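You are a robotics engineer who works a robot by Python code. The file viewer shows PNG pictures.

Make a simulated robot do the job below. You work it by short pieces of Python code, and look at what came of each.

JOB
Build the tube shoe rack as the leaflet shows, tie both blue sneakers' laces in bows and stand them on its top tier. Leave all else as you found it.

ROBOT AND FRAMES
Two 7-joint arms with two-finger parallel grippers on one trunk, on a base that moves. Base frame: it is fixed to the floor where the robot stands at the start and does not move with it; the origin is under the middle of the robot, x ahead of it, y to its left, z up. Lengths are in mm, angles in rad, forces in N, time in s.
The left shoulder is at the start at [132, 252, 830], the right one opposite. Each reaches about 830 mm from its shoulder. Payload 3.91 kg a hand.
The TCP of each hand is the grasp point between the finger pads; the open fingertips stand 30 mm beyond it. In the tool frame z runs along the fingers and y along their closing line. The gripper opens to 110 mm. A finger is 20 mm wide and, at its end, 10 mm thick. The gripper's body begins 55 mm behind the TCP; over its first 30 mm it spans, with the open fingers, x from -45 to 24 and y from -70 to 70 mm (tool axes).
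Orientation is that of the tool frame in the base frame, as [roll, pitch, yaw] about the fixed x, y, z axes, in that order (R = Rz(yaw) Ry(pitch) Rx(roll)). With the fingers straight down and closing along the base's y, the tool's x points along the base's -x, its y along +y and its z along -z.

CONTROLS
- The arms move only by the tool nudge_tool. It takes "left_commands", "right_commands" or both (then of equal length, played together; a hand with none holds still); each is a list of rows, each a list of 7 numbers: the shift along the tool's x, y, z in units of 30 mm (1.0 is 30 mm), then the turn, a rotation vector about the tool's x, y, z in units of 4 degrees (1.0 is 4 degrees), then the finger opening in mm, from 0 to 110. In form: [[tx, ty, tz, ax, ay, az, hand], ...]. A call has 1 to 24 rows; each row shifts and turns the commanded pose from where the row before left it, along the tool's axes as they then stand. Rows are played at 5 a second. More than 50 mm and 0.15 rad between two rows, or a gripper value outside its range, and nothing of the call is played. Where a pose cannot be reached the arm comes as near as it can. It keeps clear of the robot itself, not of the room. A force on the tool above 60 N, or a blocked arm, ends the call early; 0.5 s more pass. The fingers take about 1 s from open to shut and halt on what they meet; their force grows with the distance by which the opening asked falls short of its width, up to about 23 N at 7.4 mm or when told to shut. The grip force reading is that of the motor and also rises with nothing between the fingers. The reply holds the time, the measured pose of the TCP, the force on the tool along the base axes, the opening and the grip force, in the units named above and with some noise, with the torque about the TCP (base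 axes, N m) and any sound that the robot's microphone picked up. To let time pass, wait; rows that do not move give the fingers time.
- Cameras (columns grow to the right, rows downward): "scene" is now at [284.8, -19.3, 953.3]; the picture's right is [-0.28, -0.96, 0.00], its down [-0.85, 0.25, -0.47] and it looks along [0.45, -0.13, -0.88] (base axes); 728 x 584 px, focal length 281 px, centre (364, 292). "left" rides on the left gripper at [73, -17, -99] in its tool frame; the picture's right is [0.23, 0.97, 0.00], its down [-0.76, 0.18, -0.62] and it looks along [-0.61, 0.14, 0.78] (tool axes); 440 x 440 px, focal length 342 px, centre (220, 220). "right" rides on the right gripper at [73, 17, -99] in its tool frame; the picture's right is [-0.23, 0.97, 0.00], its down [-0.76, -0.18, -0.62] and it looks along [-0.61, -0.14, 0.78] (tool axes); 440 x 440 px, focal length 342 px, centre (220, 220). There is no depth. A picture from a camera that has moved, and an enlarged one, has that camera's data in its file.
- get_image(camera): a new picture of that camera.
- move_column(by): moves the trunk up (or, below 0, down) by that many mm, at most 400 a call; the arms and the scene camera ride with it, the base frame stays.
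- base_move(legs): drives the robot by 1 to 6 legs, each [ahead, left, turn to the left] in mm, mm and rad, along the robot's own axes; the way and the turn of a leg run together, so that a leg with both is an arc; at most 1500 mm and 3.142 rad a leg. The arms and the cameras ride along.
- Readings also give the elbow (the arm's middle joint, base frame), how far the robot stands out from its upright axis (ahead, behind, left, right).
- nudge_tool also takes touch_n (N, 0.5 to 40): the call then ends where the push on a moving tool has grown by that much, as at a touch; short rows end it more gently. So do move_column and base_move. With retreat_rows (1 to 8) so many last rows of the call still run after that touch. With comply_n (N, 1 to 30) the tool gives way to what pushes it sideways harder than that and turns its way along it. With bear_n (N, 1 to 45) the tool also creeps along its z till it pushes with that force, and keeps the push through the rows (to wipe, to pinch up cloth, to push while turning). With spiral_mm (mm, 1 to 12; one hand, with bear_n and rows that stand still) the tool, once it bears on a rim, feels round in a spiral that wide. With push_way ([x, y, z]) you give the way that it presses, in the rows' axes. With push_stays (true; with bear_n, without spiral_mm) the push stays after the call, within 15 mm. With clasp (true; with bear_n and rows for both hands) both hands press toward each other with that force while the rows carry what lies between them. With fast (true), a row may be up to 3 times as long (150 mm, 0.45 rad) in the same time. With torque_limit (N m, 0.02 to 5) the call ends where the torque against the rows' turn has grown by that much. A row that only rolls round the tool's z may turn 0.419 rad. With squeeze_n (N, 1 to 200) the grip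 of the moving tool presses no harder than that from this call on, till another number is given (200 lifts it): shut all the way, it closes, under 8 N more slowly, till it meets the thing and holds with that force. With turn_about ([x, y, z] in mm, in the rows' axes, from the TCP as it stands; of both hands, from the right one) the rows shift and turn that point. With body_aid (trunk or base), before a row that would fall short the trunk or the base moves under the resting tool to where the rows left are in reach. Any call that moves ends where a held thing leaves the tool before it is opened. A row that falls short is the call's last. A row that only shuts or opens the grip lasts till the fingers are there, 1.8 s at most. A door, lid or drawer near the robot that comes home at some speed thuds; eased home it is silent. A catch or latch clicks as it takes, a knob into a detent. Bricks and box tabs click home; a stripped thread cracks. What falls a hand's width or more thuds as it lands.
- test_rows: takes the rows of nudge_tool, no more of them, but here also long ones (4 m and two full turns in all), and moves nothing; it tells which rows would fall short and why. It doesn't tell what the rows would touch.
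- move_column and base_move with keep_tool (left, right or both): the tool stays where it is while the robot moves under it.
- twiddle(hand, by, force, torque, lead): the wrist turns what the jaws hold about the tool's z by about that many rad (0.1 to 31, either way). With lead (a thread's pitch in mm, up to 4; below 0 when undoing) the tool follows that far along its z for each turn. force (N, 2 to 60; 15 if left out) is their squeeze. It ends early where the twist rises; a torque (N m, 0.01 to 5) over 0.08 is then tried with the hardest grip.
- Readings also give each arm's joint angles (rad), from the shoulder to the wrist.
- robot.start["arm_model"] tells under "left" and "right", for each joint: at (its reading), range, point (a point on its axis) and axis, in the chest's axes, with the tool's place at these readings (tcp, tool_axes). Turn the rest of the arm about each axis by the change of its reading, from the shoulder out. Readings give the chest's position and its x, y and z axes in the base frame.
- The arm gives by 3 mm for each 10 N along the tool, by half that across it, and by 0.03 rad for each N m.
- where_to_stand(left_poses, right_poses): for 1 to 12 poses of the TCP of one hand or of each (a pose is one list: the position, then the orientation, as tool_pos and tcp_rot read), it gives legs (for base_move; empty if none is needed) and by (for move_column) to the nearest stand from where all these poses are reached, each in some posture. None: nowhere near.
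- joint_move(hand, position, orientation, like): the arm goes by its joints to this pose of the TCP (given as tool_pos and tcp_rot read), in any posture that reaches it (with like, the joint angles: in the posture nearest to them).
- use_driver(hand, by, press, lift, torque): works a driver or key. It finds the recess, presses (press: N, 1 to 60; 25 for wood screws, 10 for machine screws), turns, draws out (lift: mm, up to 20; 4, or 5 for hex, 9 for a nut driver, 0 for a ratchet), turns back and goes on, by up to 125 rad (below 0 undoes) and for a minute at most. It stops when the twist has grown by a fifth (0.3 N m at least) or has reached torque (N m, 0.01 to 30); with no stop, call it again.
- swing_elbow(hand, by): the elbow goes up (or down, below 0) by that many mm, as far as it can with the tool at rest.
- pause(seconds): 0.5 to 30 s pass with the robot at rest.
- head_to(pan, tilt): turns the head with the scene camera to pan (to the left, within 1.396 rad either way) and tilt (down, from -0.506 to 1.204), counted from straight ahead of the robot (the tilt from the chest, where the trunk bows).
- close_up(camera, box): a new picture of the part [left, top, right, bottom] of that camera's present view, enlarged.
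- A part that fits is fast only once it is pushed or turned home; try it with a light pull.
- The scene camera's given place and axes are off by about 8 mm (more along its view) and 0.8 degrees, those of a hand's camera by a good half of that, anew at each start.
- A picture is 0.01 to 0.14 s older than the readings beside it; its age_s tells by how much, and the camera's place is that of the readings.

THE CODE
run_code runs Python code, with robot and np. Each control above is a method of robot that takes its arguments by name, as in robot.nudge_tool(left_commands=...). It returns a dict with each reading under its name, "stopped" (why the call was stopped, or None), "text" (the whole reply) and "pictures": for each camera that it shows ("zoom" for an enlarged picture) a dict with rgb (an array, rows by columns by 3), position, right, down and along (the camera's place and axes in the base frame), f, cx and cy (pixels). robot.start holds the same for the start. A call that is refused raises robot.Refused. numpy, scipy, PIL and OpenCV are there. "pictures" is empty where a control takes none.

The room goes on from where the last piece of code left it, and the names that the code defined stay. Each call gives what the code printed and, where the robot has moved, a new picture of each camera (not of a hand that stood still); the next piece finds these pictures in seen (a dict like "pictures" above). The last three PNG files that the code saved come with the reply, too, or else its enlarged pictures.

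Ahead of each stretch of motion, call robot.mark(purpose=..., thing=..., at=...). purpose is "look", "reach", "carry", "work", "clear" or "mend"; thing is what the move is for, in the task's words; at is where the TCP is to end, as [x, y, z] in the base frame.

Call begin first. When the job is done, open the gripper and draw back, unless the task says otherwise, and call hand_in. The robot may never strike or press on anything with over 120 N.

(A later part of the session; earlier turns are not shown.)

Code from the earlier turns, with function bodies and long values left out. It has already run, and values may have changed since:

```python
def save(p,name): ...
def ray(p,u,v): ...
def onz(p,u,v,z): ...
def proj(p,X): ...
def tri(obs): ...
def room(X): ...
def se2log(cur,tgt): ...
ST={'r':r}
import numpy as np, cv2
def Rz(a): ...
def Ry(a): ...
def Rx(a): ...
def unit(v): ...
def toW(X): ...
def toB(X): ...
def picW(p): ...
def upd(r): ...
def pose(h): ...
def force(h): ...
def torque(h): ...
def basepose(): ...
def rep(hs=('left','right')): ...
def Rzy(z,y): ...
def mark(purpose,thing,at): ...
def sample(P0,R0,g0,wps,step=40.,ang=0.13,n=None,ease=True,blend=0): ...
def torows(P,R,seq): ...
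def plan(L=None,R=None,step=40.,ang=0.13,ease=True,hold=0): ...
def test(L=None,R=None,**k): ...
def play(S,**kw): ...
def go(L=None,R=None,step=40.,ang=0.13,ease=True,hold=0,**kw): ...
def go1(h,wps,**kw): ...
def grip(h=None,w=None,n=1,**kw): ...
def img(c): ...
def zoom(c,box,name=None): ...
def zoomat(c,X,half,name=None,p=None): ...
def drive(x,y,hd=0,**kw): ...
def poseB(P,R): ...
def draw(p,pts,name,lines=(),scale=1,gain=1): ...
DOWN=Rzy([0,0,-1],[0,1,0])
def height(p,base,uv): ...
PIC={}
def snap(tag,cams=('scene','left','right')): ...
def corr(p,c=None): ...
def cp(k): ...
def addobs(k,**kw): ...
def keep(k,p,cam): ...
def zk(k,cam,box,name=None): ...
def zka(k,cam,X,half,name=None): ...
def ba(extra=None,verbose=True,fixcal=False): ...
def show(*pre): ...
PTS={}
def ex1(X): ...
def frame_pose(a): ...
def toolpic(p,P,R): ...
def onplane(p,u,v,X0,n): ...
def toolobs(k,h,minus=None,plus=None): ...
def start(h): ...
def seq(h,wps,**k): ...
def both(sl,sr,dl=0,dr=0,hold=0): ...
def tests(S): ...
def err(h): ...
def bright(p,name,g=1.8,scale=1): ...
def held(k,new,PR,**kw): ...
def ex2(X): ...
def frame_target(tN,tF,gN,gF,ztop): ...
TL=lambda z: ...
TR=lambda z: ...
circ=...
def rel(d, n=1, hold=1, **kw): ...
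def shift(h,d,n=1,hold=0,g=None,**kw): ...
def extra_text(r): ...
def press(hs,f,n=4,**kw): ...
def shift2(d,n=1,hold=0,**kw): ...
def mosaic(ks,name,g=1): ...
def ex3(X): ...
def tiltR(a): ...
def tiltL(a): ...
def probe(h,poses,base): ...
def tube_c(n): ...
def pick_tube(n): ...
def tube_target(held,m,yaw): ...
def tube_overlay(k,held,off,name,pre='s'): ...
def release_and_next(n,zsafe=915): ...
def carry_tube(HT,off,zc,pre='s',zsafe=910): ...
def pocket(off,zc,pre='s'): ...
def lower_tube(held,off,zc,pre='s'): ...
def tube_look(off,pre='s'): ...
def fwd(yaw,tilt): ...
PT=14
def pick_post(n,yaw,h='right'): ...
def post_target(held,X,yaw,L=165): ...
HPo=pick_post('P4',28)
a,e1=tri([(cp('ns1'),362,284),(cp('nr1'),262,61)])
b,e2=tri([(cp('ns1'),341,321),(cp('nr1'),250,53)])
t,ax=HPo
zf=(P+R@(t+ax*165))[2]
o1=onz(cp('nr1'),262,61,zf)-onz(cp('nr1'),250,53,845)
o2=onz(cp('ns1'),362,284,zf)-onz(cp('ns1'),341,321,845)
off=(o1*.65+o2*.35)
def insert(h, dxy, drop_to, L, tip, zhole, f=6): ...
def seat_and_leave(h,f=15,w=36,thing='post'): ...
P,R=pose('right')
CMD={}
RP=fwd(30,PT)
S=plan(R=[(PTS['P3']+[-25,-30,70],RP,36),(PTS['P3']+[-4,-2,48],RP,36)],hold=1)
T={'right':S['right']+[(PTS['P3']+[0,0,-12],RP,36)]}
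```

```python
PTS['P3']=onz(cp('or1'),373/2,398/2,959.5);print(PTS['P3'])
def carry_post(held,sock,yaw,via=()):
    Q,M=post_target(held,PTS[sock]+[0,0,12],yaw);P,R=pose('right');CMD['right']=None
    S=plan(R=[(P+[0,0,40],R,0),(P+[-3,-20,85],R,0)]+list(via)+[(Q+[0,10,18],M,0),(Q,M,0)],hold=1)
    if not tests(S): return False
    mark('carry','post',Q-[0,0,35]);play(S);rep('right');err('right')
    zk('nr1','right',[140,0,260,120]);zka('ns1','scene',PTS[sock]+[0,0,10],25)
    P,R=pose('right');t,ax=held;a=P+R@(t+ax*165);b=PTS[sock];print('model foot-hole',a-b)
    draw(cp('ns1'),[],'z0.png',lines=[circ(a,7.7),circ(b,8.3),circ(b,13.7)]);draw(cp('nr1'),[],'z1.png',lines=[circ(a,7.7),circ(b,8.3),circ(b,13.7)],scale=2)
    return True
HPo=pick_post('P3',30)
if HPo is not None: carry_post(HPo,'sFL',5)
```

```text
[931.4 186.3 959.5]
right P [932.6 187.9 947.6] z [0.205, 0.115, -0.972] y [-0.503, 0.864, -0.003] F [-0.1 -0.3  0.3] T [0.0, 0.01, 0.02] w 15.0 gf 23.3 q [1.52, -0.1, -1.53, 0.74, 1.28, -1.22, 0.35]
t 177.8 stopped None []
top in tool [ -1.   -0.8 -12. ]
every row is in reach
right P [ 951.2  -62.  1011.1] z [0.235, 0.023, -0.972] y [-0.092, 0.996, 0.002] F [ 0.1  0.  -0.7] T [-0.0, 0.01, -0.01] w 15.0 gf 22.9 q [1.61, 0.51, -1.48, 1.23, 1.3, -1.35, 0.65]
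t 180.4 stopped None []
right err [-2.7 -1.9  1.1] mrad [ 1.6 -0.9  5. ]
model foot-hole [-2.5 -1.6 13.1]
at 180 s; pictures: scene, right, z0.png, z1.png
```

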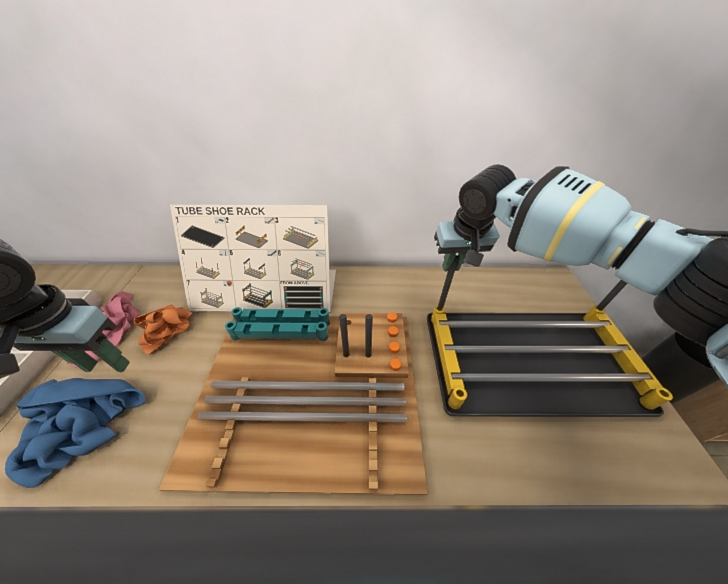

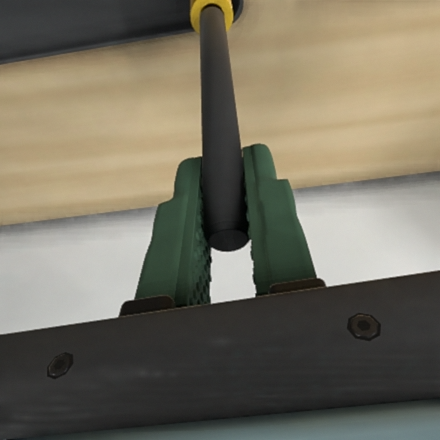

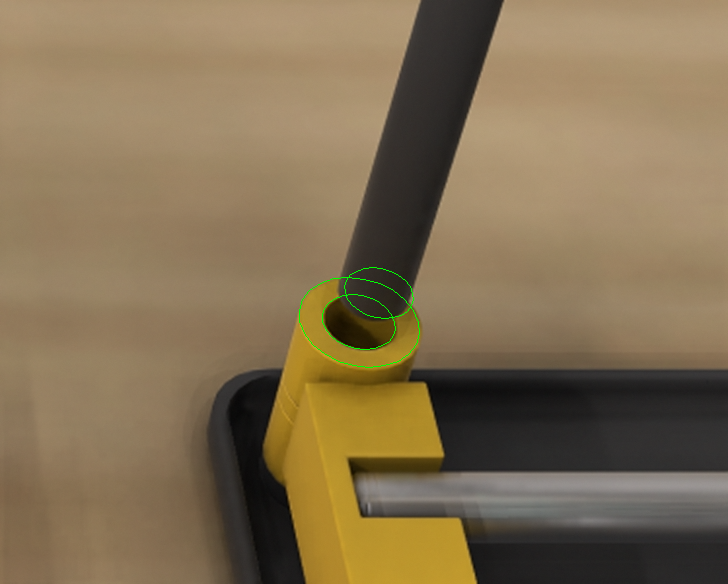

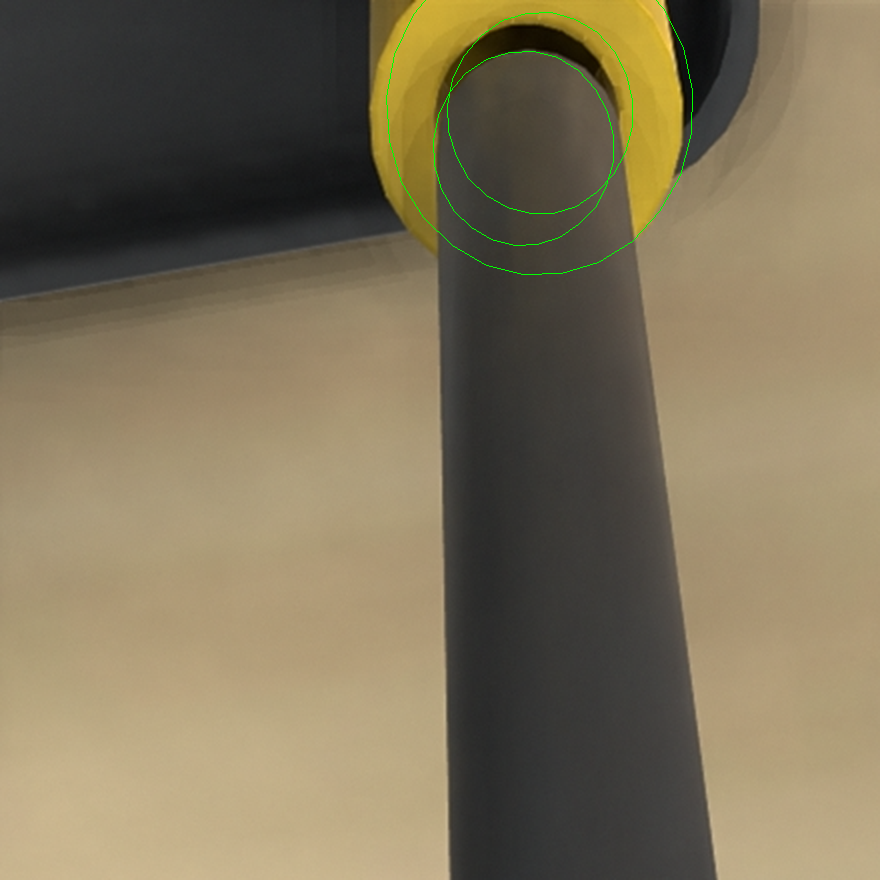

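```python
def finish_post(held,fh,hh,fs,hs):
    P,R=pose('right');t,ax=held;zf=(P+R@(t+ax*165))[2]
    o1=onz(cp('nr1'),fh[0]/2,fh[1]/2,zf)-onz(cp('nr1'),hh[0]/2,hh[1]/2,845);o2=onz(cp('ns1'),*fs,zf)-onz(cp('ns1'),*hs,845);print(o1,o2)
    off=o1*.55+o2*.45
    mark('work','post into its socket',P-[0,0,35])
    X=insert('right',-off[:2],None,27,t+ax*165,845)
    return X[2]<826
def next_post(n,yaw):
    seat_and_leave('right');P,R=pose('right');RP=fwd(yaw,PT)
    mark('reach','post',PTS[n]-[0,0,12])
    S=plan(R=[(P+[-6,0,45],R,36),(PTS[n]+[-15,-50,75],RP,36),(PTS[n]+[-4,-2,48],RP,36)],hold=1)
    if tests({'right':S['right']+[(PTS[n]+[0,0,-12],RP,36)]}):
        play(S);zk('or1','right',[100,0,400,300]);draw(cp('or1'),[],'z0.png',lines=[circ(PTS[n],7)],scale=2)
if finish_post(HPo,(528,148),(526,124),(375,295),(360,322)): next_post('P2',25)
```

```text
[-3.1  0.1 13. ] [-3.1 -0.4 13. ]
left over [-0.2  1.2  0.8]
left over [-1.5 -0.8  2.3]
STOPPED: stopped in row 6 (right hand): the force on the tool changed by as much as was asked; the commanded pose now lies on the row's line, as far along as the tool got
tip [953.2 -60.8 824.2] aim [952.6 -61.8] F [-0.1 -0.6  0.1]
pressed [ 0.2  0.5 -0.1] [-0.4 -0.5 11.6]
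every row is in reach
at 188 s; pictures: scene, right, z0.png
```

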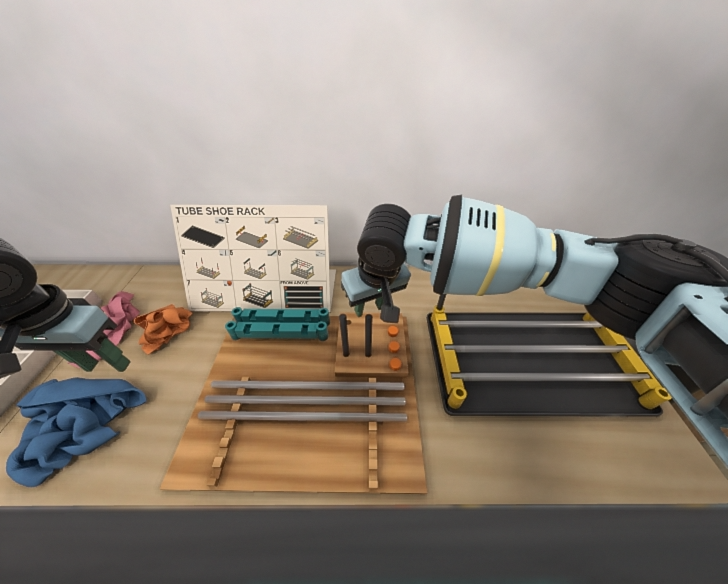

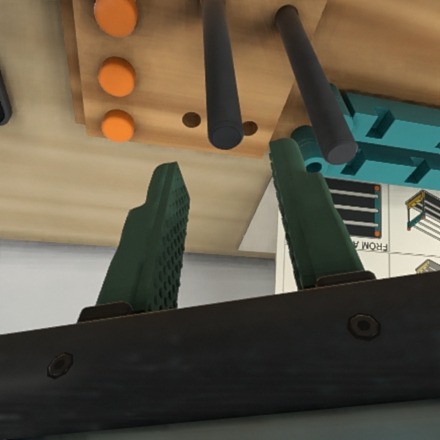

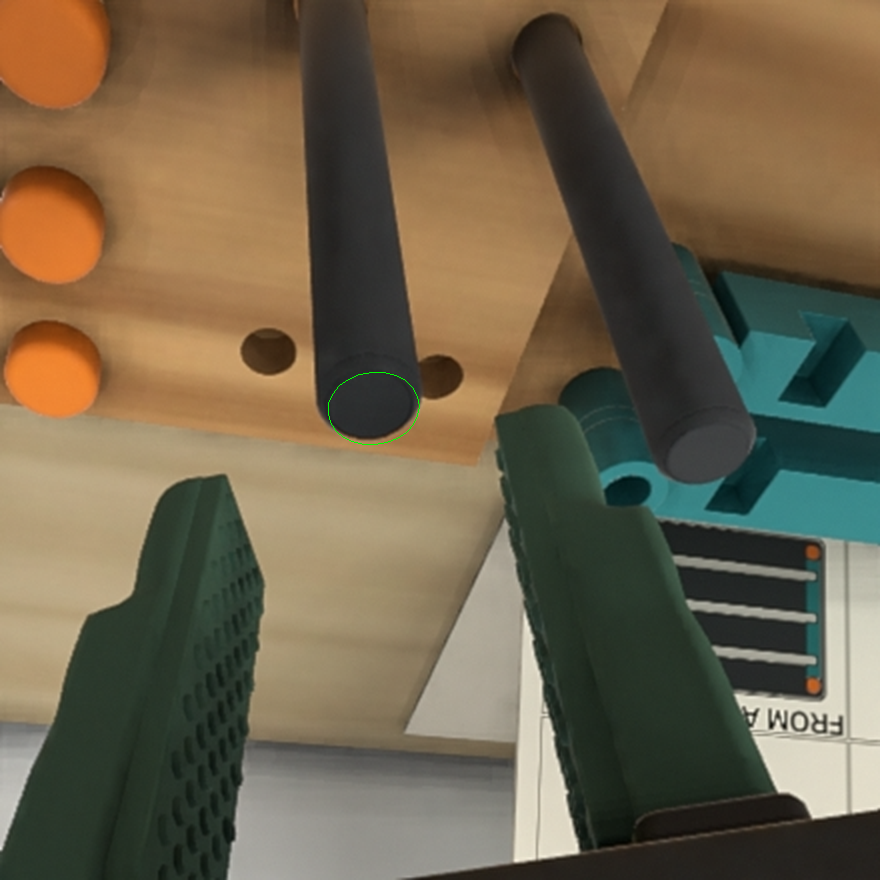

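```python
PTS['P2']=onz(cp('or1'),370/2,405/2,959.5);PTS['P1']=onz(cp('or1'),705/2,452/2,959.5);print(PTS['P2'],PTS['P1'])
HPo=pick_post('P2',25)
if HPo is not None: carry_post(HPo,'sNR',-15)
```

```text
[829.3 131.4 959.5] [829.6 187.5 959.5]
right P [828.8 133.3 950.1] z [0.223, 0.1, -0.97] y [-0.42, 0.908, -0.003] F [ 1.3 -0.4 -0.2] T [-0.08, -0.05, 0.0] w 15.2 gf 22.9 q [1.5, 0.27, -1.59, 1.54, 1.14, -1.32, 0.88]
t 191.3 stopped None []
top in tool [-2.  -1.9 -9.2]
every row is in reach
right P [ 720.2 -492.  1010.7] z [0.233, -0.06, -0.971] y [0.259, 0.966, 0.003] F [ 0.1 -0.  -0.3] T [-0.03, -0.01, 0.01] w 15.2 gf 23.0 q [1.42, 1.61, -1.41, 1.58, 1.52, -1.16, 0.26]
t 195.6 stopped None []
right err [ 2.3  0.1 -1.8] mrad [ 3.5  3.2 -0.7]
model foot-hole [ 1.8  0.6 10.2]
at 196 s; pictures: scene, right, z0.png, z1.png
```

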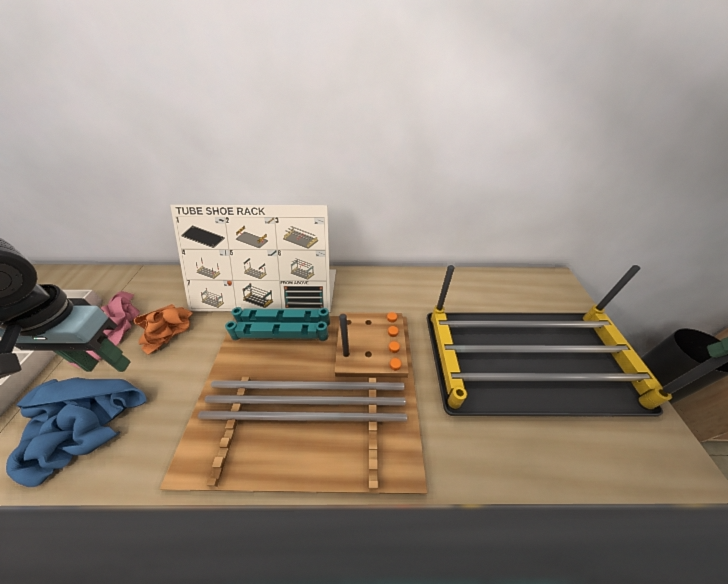

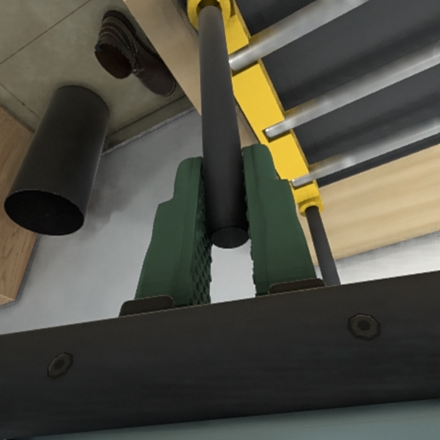

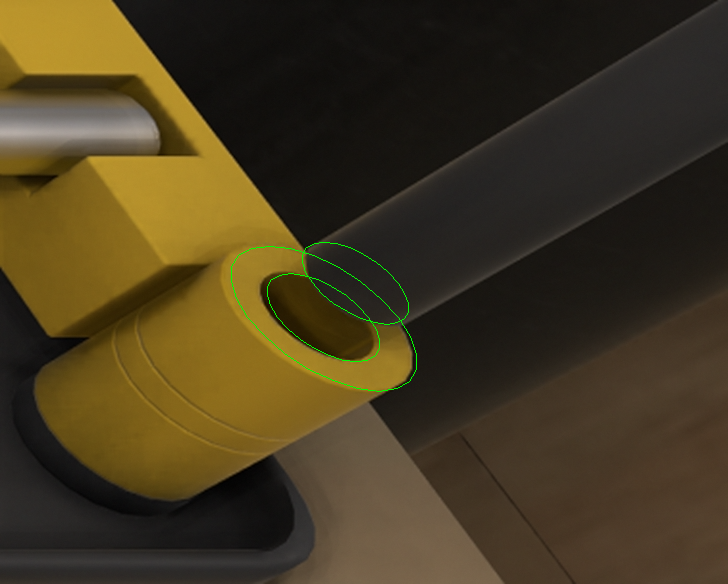

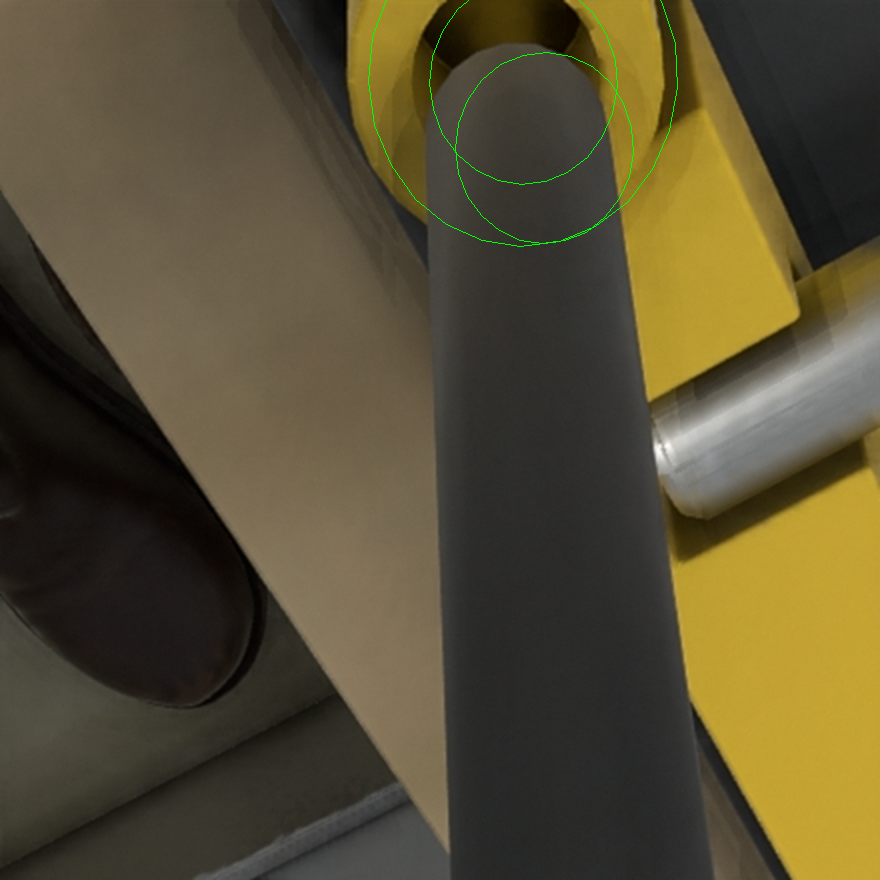

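```python
if finish_post(HPo,(519,140),(505,72),(355,284),(319,316)): next_post('P1',25)
```

```text
[ 1.8 -0.  10.1] [ 1.4  0.1 10.1]
left over [ 1.7 -0.7  0.4]
left over [-0.   1.3  1. ]
STOPPED: stopped in row 6 (right hand): the force on the tool changed by as much as was asked; the commanded pose now lies on the row's line, as far along as the tool got
tip [ 718.2 -490.6  822.6] aim [ 717.8 -491.4] F [-0.6 -0.5  0.2]
pressed [-0.5  0.3  1.3] [-1.6 -2.   6. ]
every row is in reach
at 205 s; pictures: scene, right, z0.png
```

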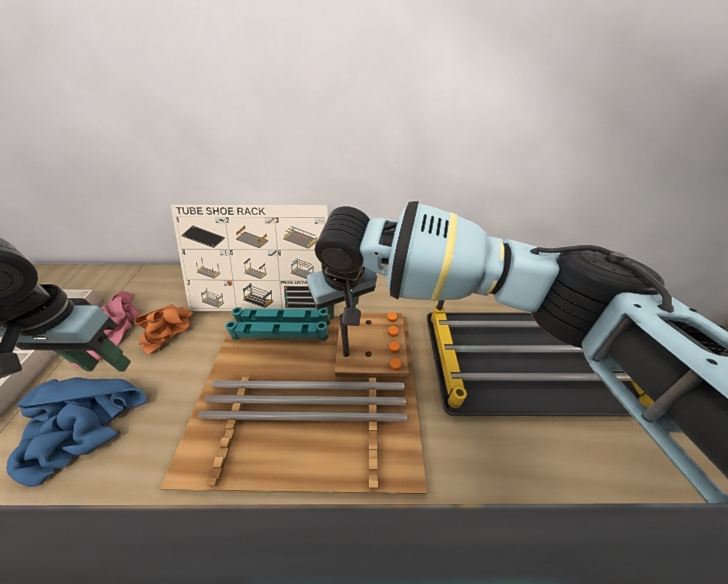

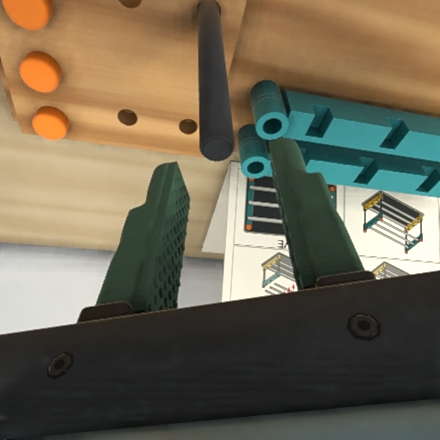

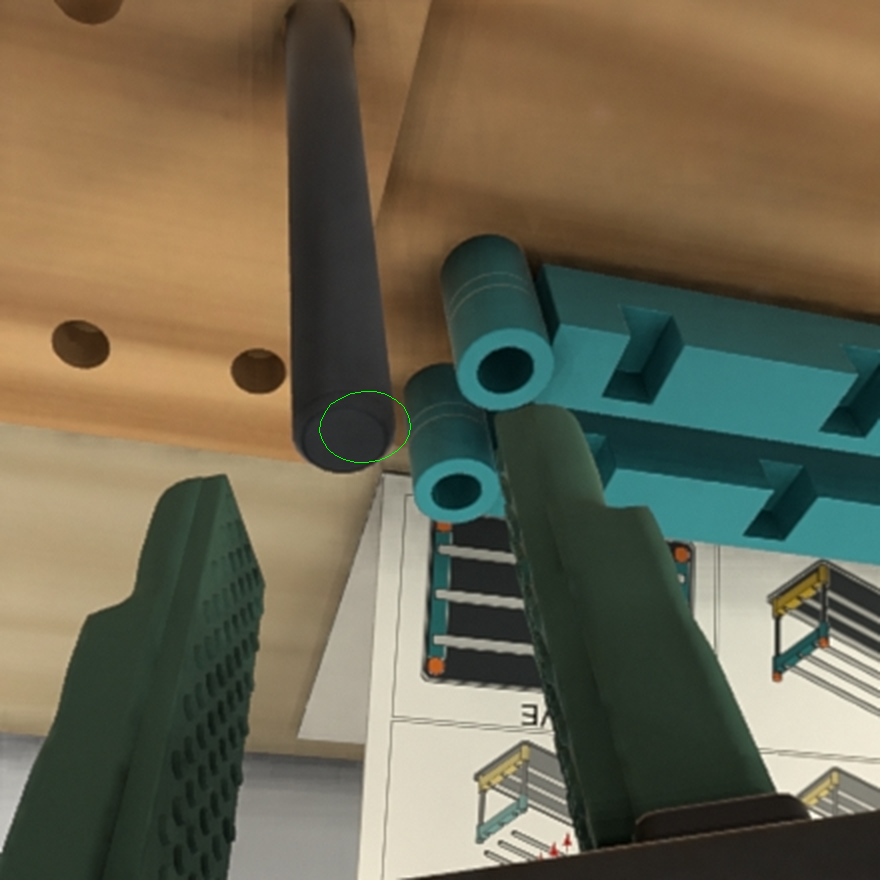

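```python
p=cp('or1');print(proj(p,PTS['T1R'])*2,'actual 505,369',proj(p,PTS['T2R'])*2,'actual 456,491')
q=corr(keep('tmp',picW(seen['right']),'right'));print(q['position'],p['position'],onz(q,217,150,959.5),onz(p,172,220,959.5))
rep('right')
```

```text
[515.7 368.5] actual 505,369 [466.1 487.9] actual 456,491
[ 732.6  158.4 1080.6] [ 732.6  158.4 1080.6] [832.5 184.6 959.5] [832.4 184.7 959.5]
right P [ 822.4  188.  1001.3] z [0.218, 0.097, -0.971] y [-0.422, 0.907, -0.004] F [0.  0.8 0.3] T [-0.02, 0.03, -0.01] w 36.2 gf 0.2 q [1.53, 0.13, -1.47, 1.47, 1.16, -1.47, 0.9]
t 205.2 stopped None []
at 205 s; pictures: none, as the robot has not moved
```

```python
PTS['P1']=onz(cp('or1'),172,220,959.5)*.7+PTS['P1']*.3
HPo=pick_post('P1',25)
if HPo is not None: carry_post(HPo,'sNL',10)
```

```text
right P [832.7 184.  951.3] z [0.217, 0.103, -0.971] y [-0.423, 0.906, 0.002] F [-0.5  1.5  0.1] T [0.16, 0.11, -0.02] w 15.0 gf 23.1 q [1.45, 0.12, -1.51, 1.39, 1.09, -1.38, 0.86]
t 208.8 stopped None []
top in tool [-1.7  1.9 -8. ]
every row is in reach
STOPPED: stopped in row 10 (right hand): the held thing left the tool; the commanded pose is now the measured one
right P [ 725.7  -35.5 1030. ] z [0.241, 0.047, -0.969] y [-0.19, 0.982, 0.001] F [0.2 0.4 0.3] T [0.0, 0.0, 0.02] w 0.0 gf 18.1 q [1.48, 0.85, -1.38, 2.24, 1.19, -1.57, 1.17]
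t 211.2 stopped stopped in row 10 (right hand): the held thing left the tool; the commanded pose is now the measured one []
right err [ 9.6 25.6 16.1] mrad [ 1.7 -5.8 16.5]
model foot-hole [10.5 25.8 28.1]
at 211 s; pictures: scene, right, z0.png, z1.png
```

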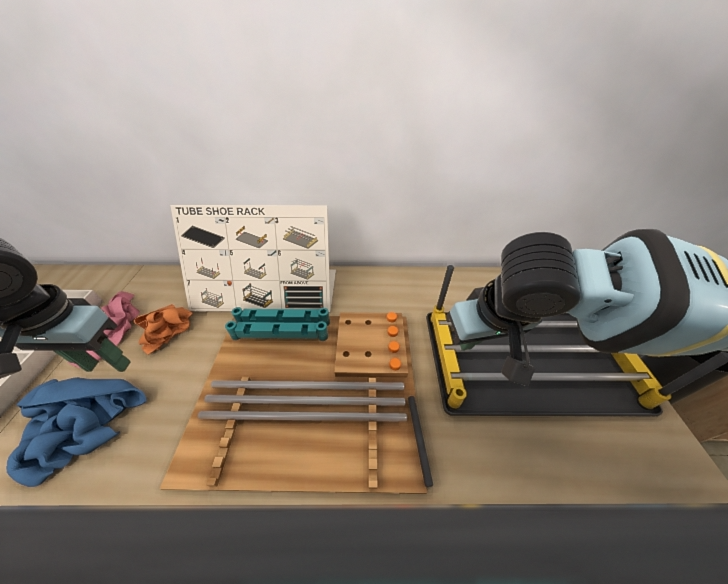

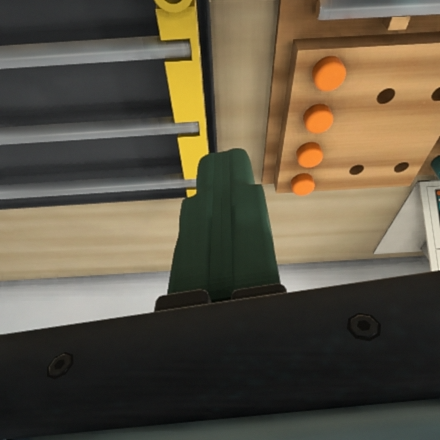

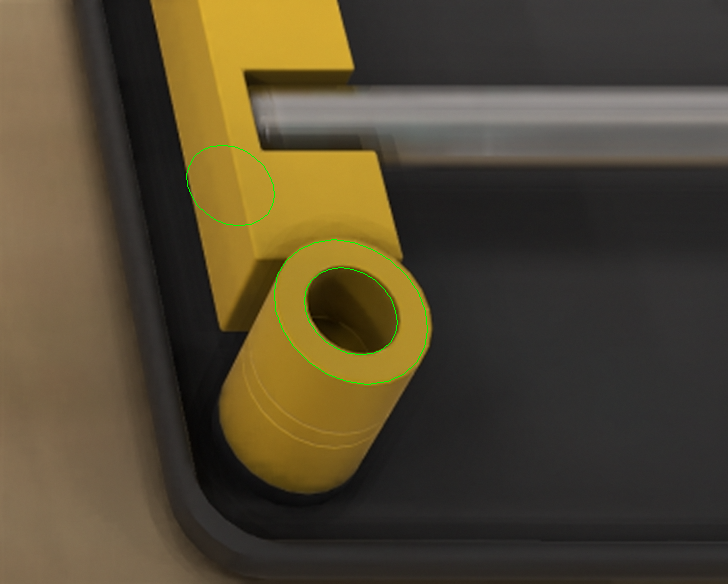

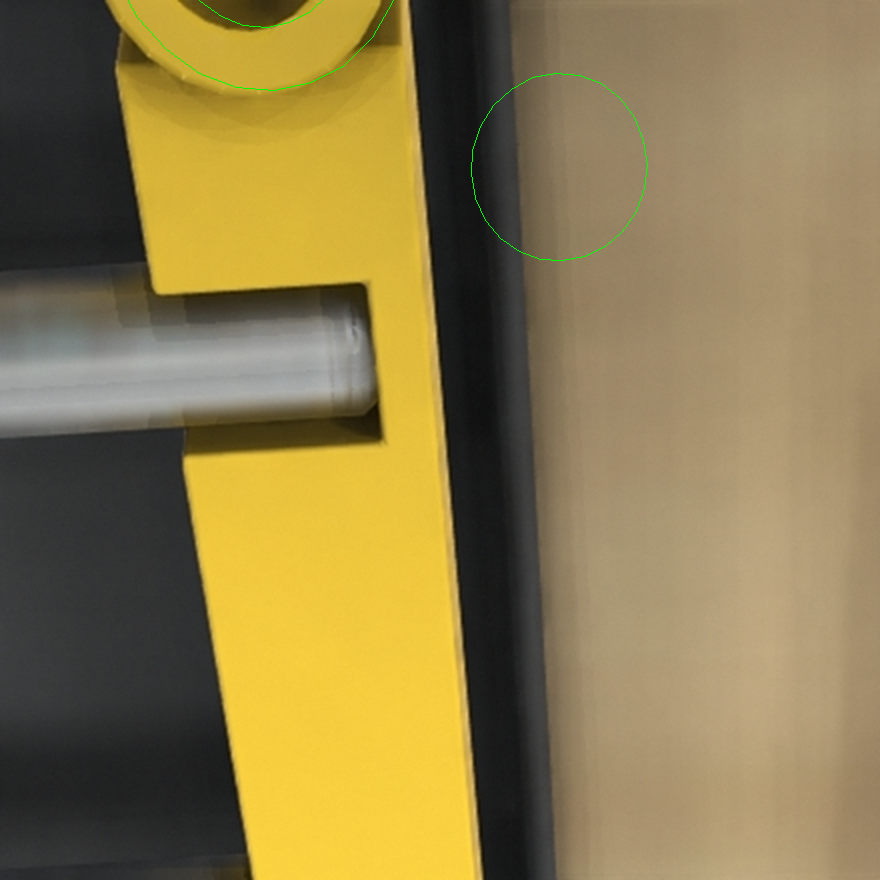

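```python
print(ST['all']['text'])
zk('ps1','scene',[330,370,510,510],'z0.png');zk('ps2','scene',[320,290,470,400],'z1.png')
p=cp('ps1')
```

```text
clock: 211.2
left_tool_pos: [-274.9, -2966.4, 1019.1]
left_tcp_rot: [-3.141, -0.001, 0.43]
left_force: [0.5, 0.1, -0.2]
left_torque: [0.01, -0.02, 0.05]
left_grip_width: 44.7
left_gripper_force: 0.1
left_joint angles: [1.241, 1.421, -1.14, 2.025, 1.473, -1.539, 0.579]
left_elbow: [34.8, -2982.1, 1224.4]
right_tool_pos: [-559.7, -2423.9, 1030.0]
right_tcp_rot: [3.141, 0.248, 0.622]
right_force: [0.0, -0.4, 0.3]
right_torque: [0.0, 0.0, 0.02]
right_grip_width: 0.0
right_gripper_force: 18.1
right_joint angles: [1.475, 0.852, -1.381, 2.239, 1.187, -1.567, 1.168]
right_elbow: [-563.2, -2090.1, 1190.2]
right joints allow a turn about the tool's z of: [2.094, -4.189]
trunk travel left (down, up): [-502.0, 13.0]
robot x, y, heading: [-134.5, -2418.6, -2.702]
stands out: [419.0, 280.0, 648.0, 550.0]
chest position: [-128.6, -2421.1, 1251.8]
chest axes: [[-0.891, -0.4171, -0.1791], [0.4242, -0.9056, -0.0014], [-0.1616, -0.0772, 0.9838]]
head pan, tilt: [0.0, 0.799]
stopped in row 10 (right hand): the held thing left the tool; the commanded pose is now the measured one
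at 211 s; pictures: z0.png, z1.png
```

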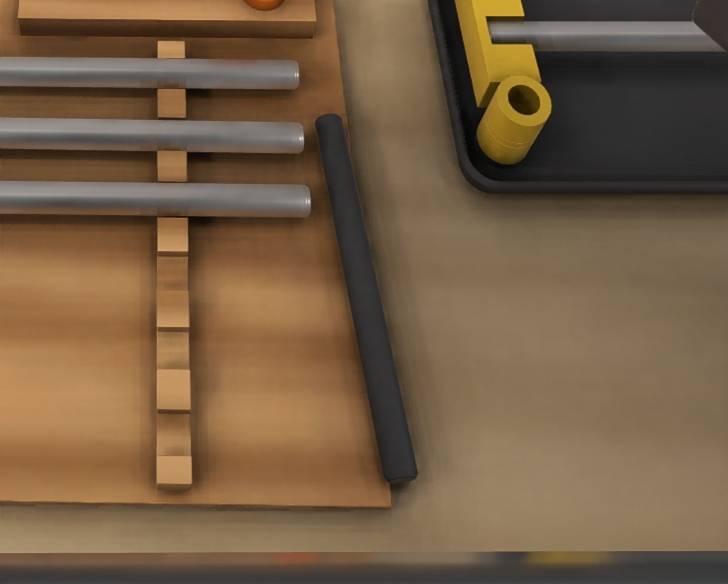

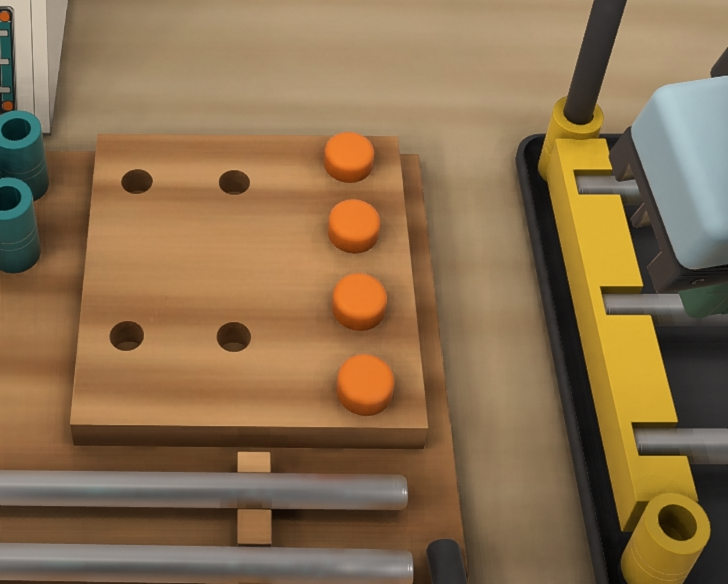

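```python
p=cp('ps1');ea=onz(p,328,122,799.5);eb=onz(p,401,475,799);print(ea,eb,np.linalg.norm(ea-eb))
pc=(ea+eb)/2;pyaw=np.degrees(np.arctan2(*(ea-eb)[[1,0]]));print(pc,pyaw)
# hand turned half round: camera on the far side; the near end is the foot
Rp=Rz(pyaw)@Ry(8)@Rz(180)@DOWN
print(np.round(Rp,2))
gp=pc+unit(ea-eb)*5
Pp=gp-Rp[:,2]*24.5
def Rplace(yaw): return Rz(yaw)@Ry(-82)@Rz(180)@DOWN
P,R=pose('right')
for yw in (35,50,65):
    Rq=Rplace(yw);Q=PTS['sNL']+[0,0,87]-Rq[:,2]*24.5
    probe('right',[([690,0,1000],fwd(100,5)),(Pp+[0,0,70],Rp),(Pp,Rp),(Pp+[0,0,80],Rp),([660,-40,950],Rz(yw/2)@Ry(-40)@Rz(180)@DOWN),(Q+[0,0,20],Rq),(Q-[0,0,25],Rq)],basepose()[:2])
```

```text
[723.5  35.1 799.5] [558.7  19.6 799. ] 165.58174974999568
[641.1  27.4 799.2] 5.36077026947794
[[ 1.   0.1 -0.1]
 [ 0.1 -1.  -0. ]
 [-0.1  0.  -1. ]]
[337.2 137.4] right hand would fall short: row 5, 6 (row 5: joint 4 at its end (1 is at the shoulder); short by 12.0 mm and 0.122 rad; another posture of the arm reaches the last pose; with body_aid the robot looks for a place from which the rows are in reach)
[337.2 137.4] right hand would fall short: row 5, 6 (row 5: joint 4 at its end (1 is at the shoulder); short by 11.0 mm and 0.105 rad; another posture of the arm reaches the last pose; with body_aid the robot looks for a place from which the rows are in reach)
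[337.2 137.4] right hand would fall short: row 5 (row 5: joint 4 at its end (1 is at the shoulder); short by 5.0 mm and 0.052 rad; another posture of the arm reaches the last pose; with body_aid the robot looks for a place from which the rows are in reach)
at 211 s; pictures: scene
```

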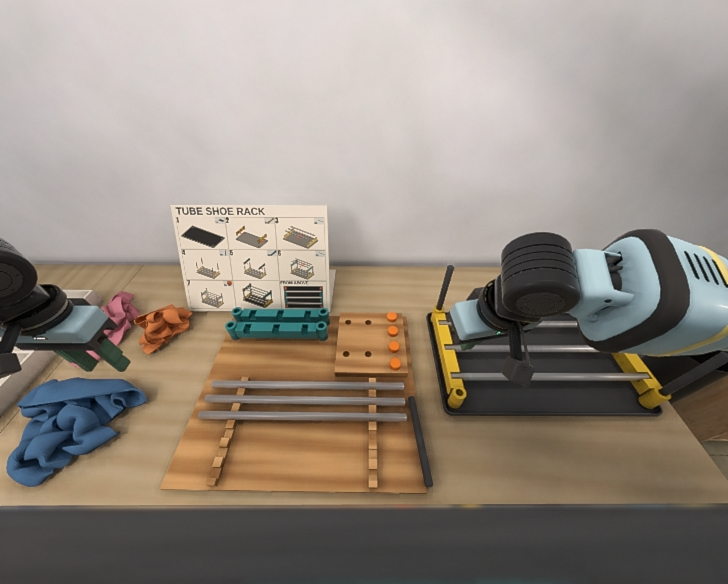

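```python
mark('mend','fallen post',Pp)
CMD['right']=None
S=plan(R=[([690,0,990],fwd(100,5),30),(Pp+[0,0,55],Rp,30)],ang=0.14,hold=2)
if tests(S):
    play(S);rep('right');err('right')
    snap('q',('right','scene'))
    draw(cp('qr'),[gp],'z0.png',lines=[[ea+[0,s*8,0],eb+[0,s*8,0]] for s in(-1,1)]+[[eb+[0,-8,0],eb+[0,8,0]]],scale=2,gain=1.4)
```

```text
every row is in reach
right P [649.   28.8 879.2] z [-0.136, -0.01, -0.991] y [0.098, -0.995, -0.004] F [ 0.   0.  -0.4] T [-0.03, -0.03, -0.01] w 30.0 gf 0.0 q [1.42, 0.58, -1.78, 2.01, 1.28, -1.37, -1.75]
t 217.1 stopped None []
right err [-0.5  0.7  0.7] mrad [ 3.8 -2.3  4.4]
at 217 s; pictures: scene, right, z0.png
```

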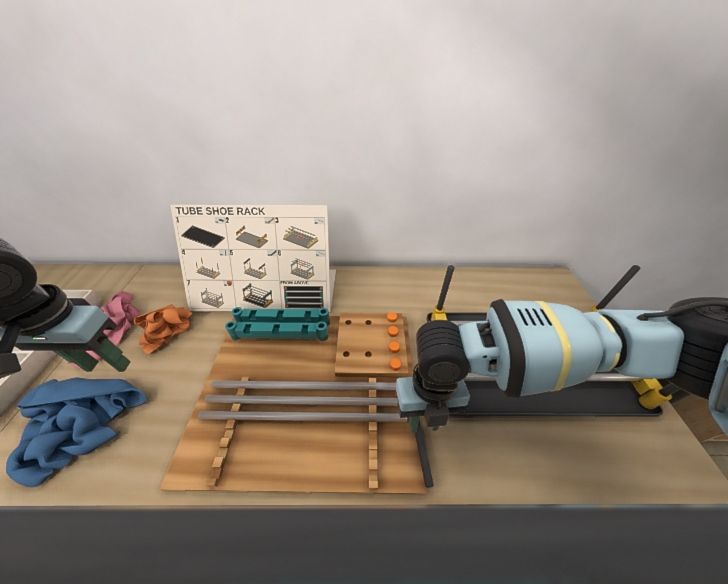

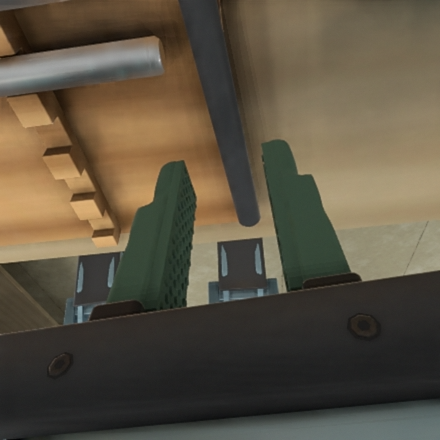

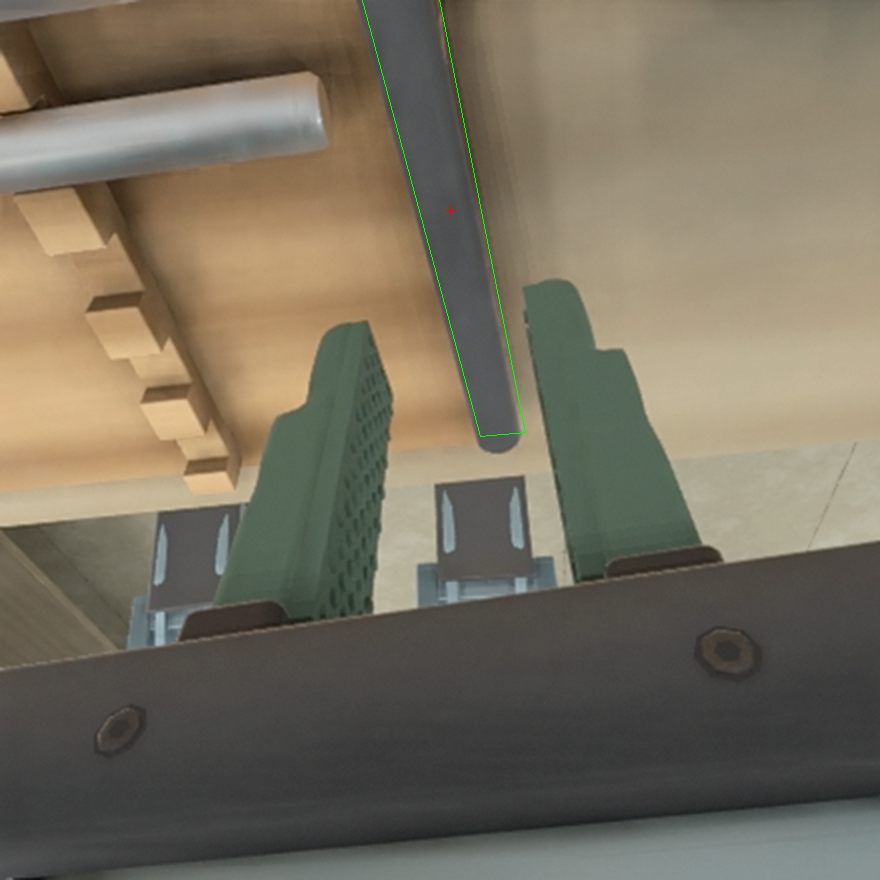

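```python
CMD['right']=None
r=go(R=[(Pp+[0,.7,20],Rp,30),(Pp+[0,.7,-1.5],Rp,30)],step=15,touch_n=4,hold=1);rep('right')
grip('right',0);rep('right')
P,R=pose('right');ft=R.T@(eb-P);tp=R.T@(ea-P);print(ft,tp);ft[1]=0;tp[1]=0
HPo=(tp,unit(ft-tp))
if 13<ST['all']['right_grip_width']<17:
    Q,M=post_target(HPo,PTS['sNL']+[0,0,14],65+180);print(Q,np.round(M,2))
    CMD['right']=None
    S=plan(R=[(P+[0,0,70],R,0),([700,10,950],Rz(50)@Ry(-35)@Rz(180)@DOWN,0),(Q+[0,10,20],M,0),(Q,M,0)],ang=0.12,step=30,hold=2)
    if tests(S):
        play(S);rep('right');err('right')
        zka('ns1','scene',PTS['sNL']+[0,0,10],25)
        P,R=pose('right');a=P+R@ft;b=PTS['sNL'];print('model foot-hole',a-b)
        draw(cp('ns1'),[],'z0.png',lines=[circ(a,7.7),circ(b,8.3),circ(b,13.7)])
        zka('ns2','scene',PTS['sNL']+[0,0,90],70);draw(cp('ns2'),[],'z1.png',lines=[circ(a,7.7),circ(P+R@tp,7.7)])
```

```text
right P [647.4  28.4 822.1] z [-0.14, -0.011, -0.99] y [0.089, -0.996, -0.002] F [ 0.5 -0.1  0.2] T [0.03, 0.01, 0.0] w 30.0 gf 0.0 q [1.34, 0.54, -1.84, 1.89, 1.2, -1.28, -1.78]
t 220.0 stopped None []
right P [647.4  28.2 822.2] z [-0.14, -0.011, -0.99] y [0.089, -0.996, -0.002] F [-0.5 -0.6 -0.8] T [0.01, 0.03, 0.02] w 14.6 gf 22.6 q [1.34, 0.54, -1.84, 1.89, 1.2, -1.28, -1.78]
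t 220.6 stopped None []
[-85.    0.7  35.5] [78.8 -0.  11.7]
[706.1 -81.9 947.8] [[ 0.1  0.9  0.4]
 [ 0.1 -0.4  0.9]
 [ 1.   0.  -0.1]]
every row is in reach
right P [706.3 -82.8 948.6] z [0.418, 0.896, -0.147] y [0.906, -0.423, -0.001] F [-0.4 -0.1 -0.2] T [-0.04, 0.02, 0.04] w 14.6 gf 22.6 q [0.98, 1.28, -1.59, 1.94, 0.41, 0.52, -2.64]
t 225.2 stopped None []
right err [ 0.2 -0.9  0.8] mrad [-3.   2.5 -0.4]
model foot-hole [ 0.  -1.2 14.2]
at 225 s; pictures: scene, right, z0.png, z1.png
```

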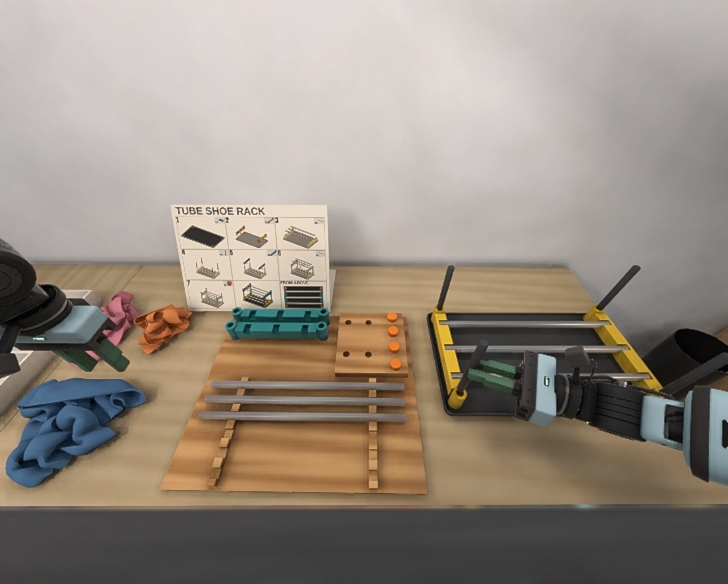

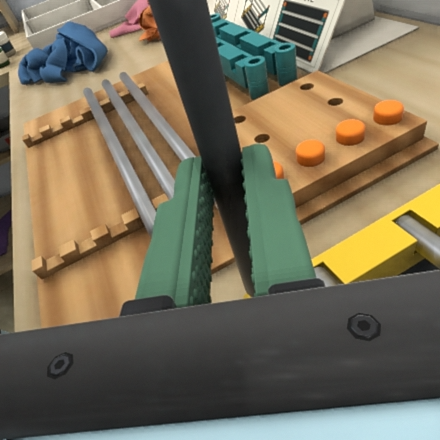

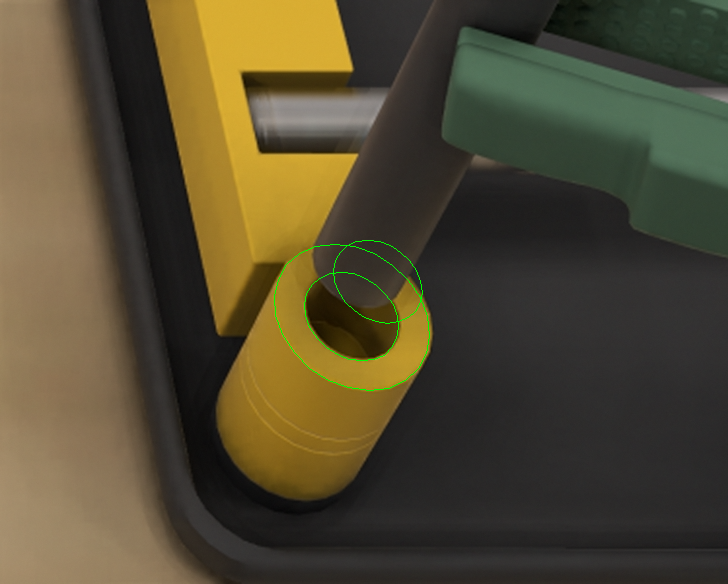

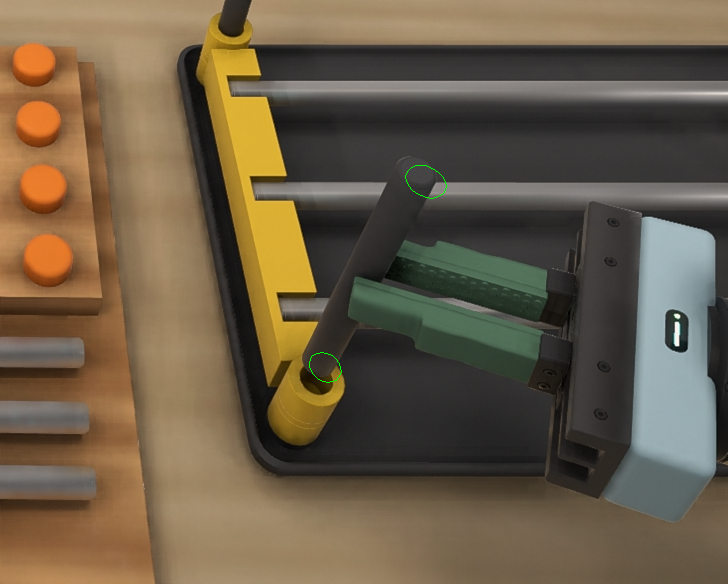

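```python
P,R=pose('right');a=P+R@ft
fa=onz(cp('ns1'),358,265,a[2]);ta=onz(cp('ns2'),416,173,(P+R@tp)[2]);print(fa,ta,R.T@(fa-P),R.T@(ta-P))
off=fa-onz(cp('ns1'),352,316,845);print(off)
mark('work','post into its socket',P-[0,0,35])
X=insert('right',-off[:2],None,27,R.T@(fa-P),845,f=3)
zka('ns2','scene',PTS['sNL']+[0,0,60],50,'z0.png');
```

```text
[718.8 -59.5 859.3] [ 720.2  -59.  1024.9] [-84.5   1.6  39.3] [79.5  2.5 15.9]
[ 3.   1.7 14.3]
left over [-1.5 -0.3 -0.2]
left over [-0.9 -0.3  1.6]
STOPPED: stopped in row 3 (right hand): the force on the tool changed by as much as was asked; the commanded pose now lies on the row's line, as far along as the tool got
tip [716.2 -60.9 843.8] aim [715.9 -61.2] F [-1.2  0.8 -0.4]
at 227 s; pictures: scene, right, z0.png
```

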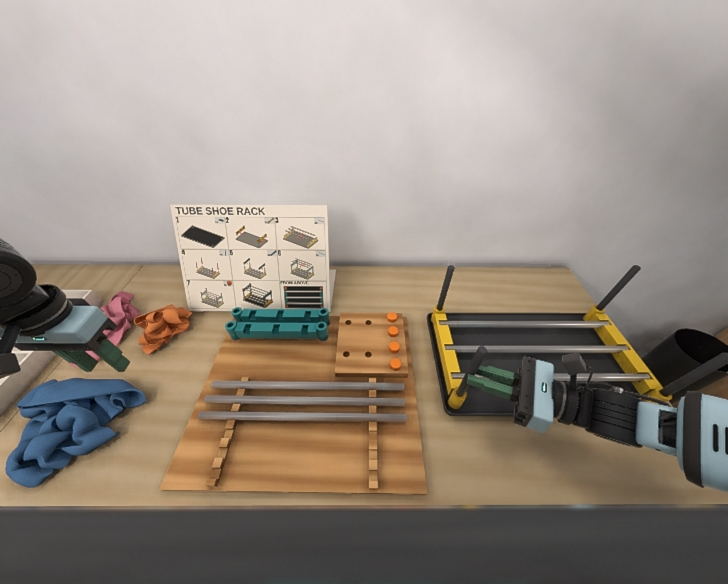

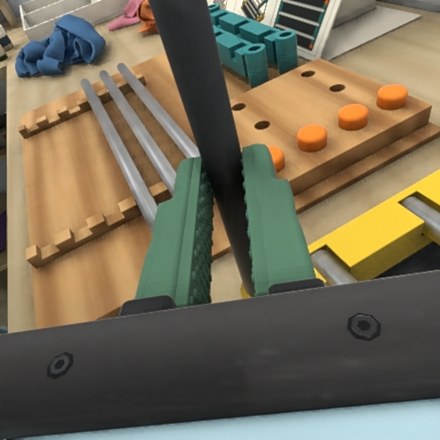

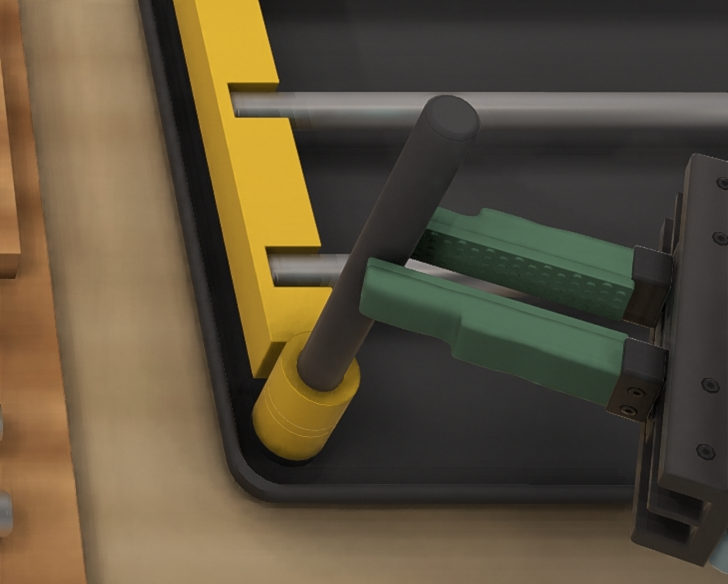

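```python
ftip=R.T@(fa-P)
zka('ns1','scene',PTS['sNL']+[0,0,10],25)
P,R=pose('right');a=P+R@ftip;b=PTS['sNL']
draw(cp('ns1'),[],'z0.png',lines=[circ(a,7.7),circ(b,13.7)],gain=1.5)
save(PIC['ns1'],'z1.png')
```

```text
at 227 s; pictures: z0.png, z1.png
```

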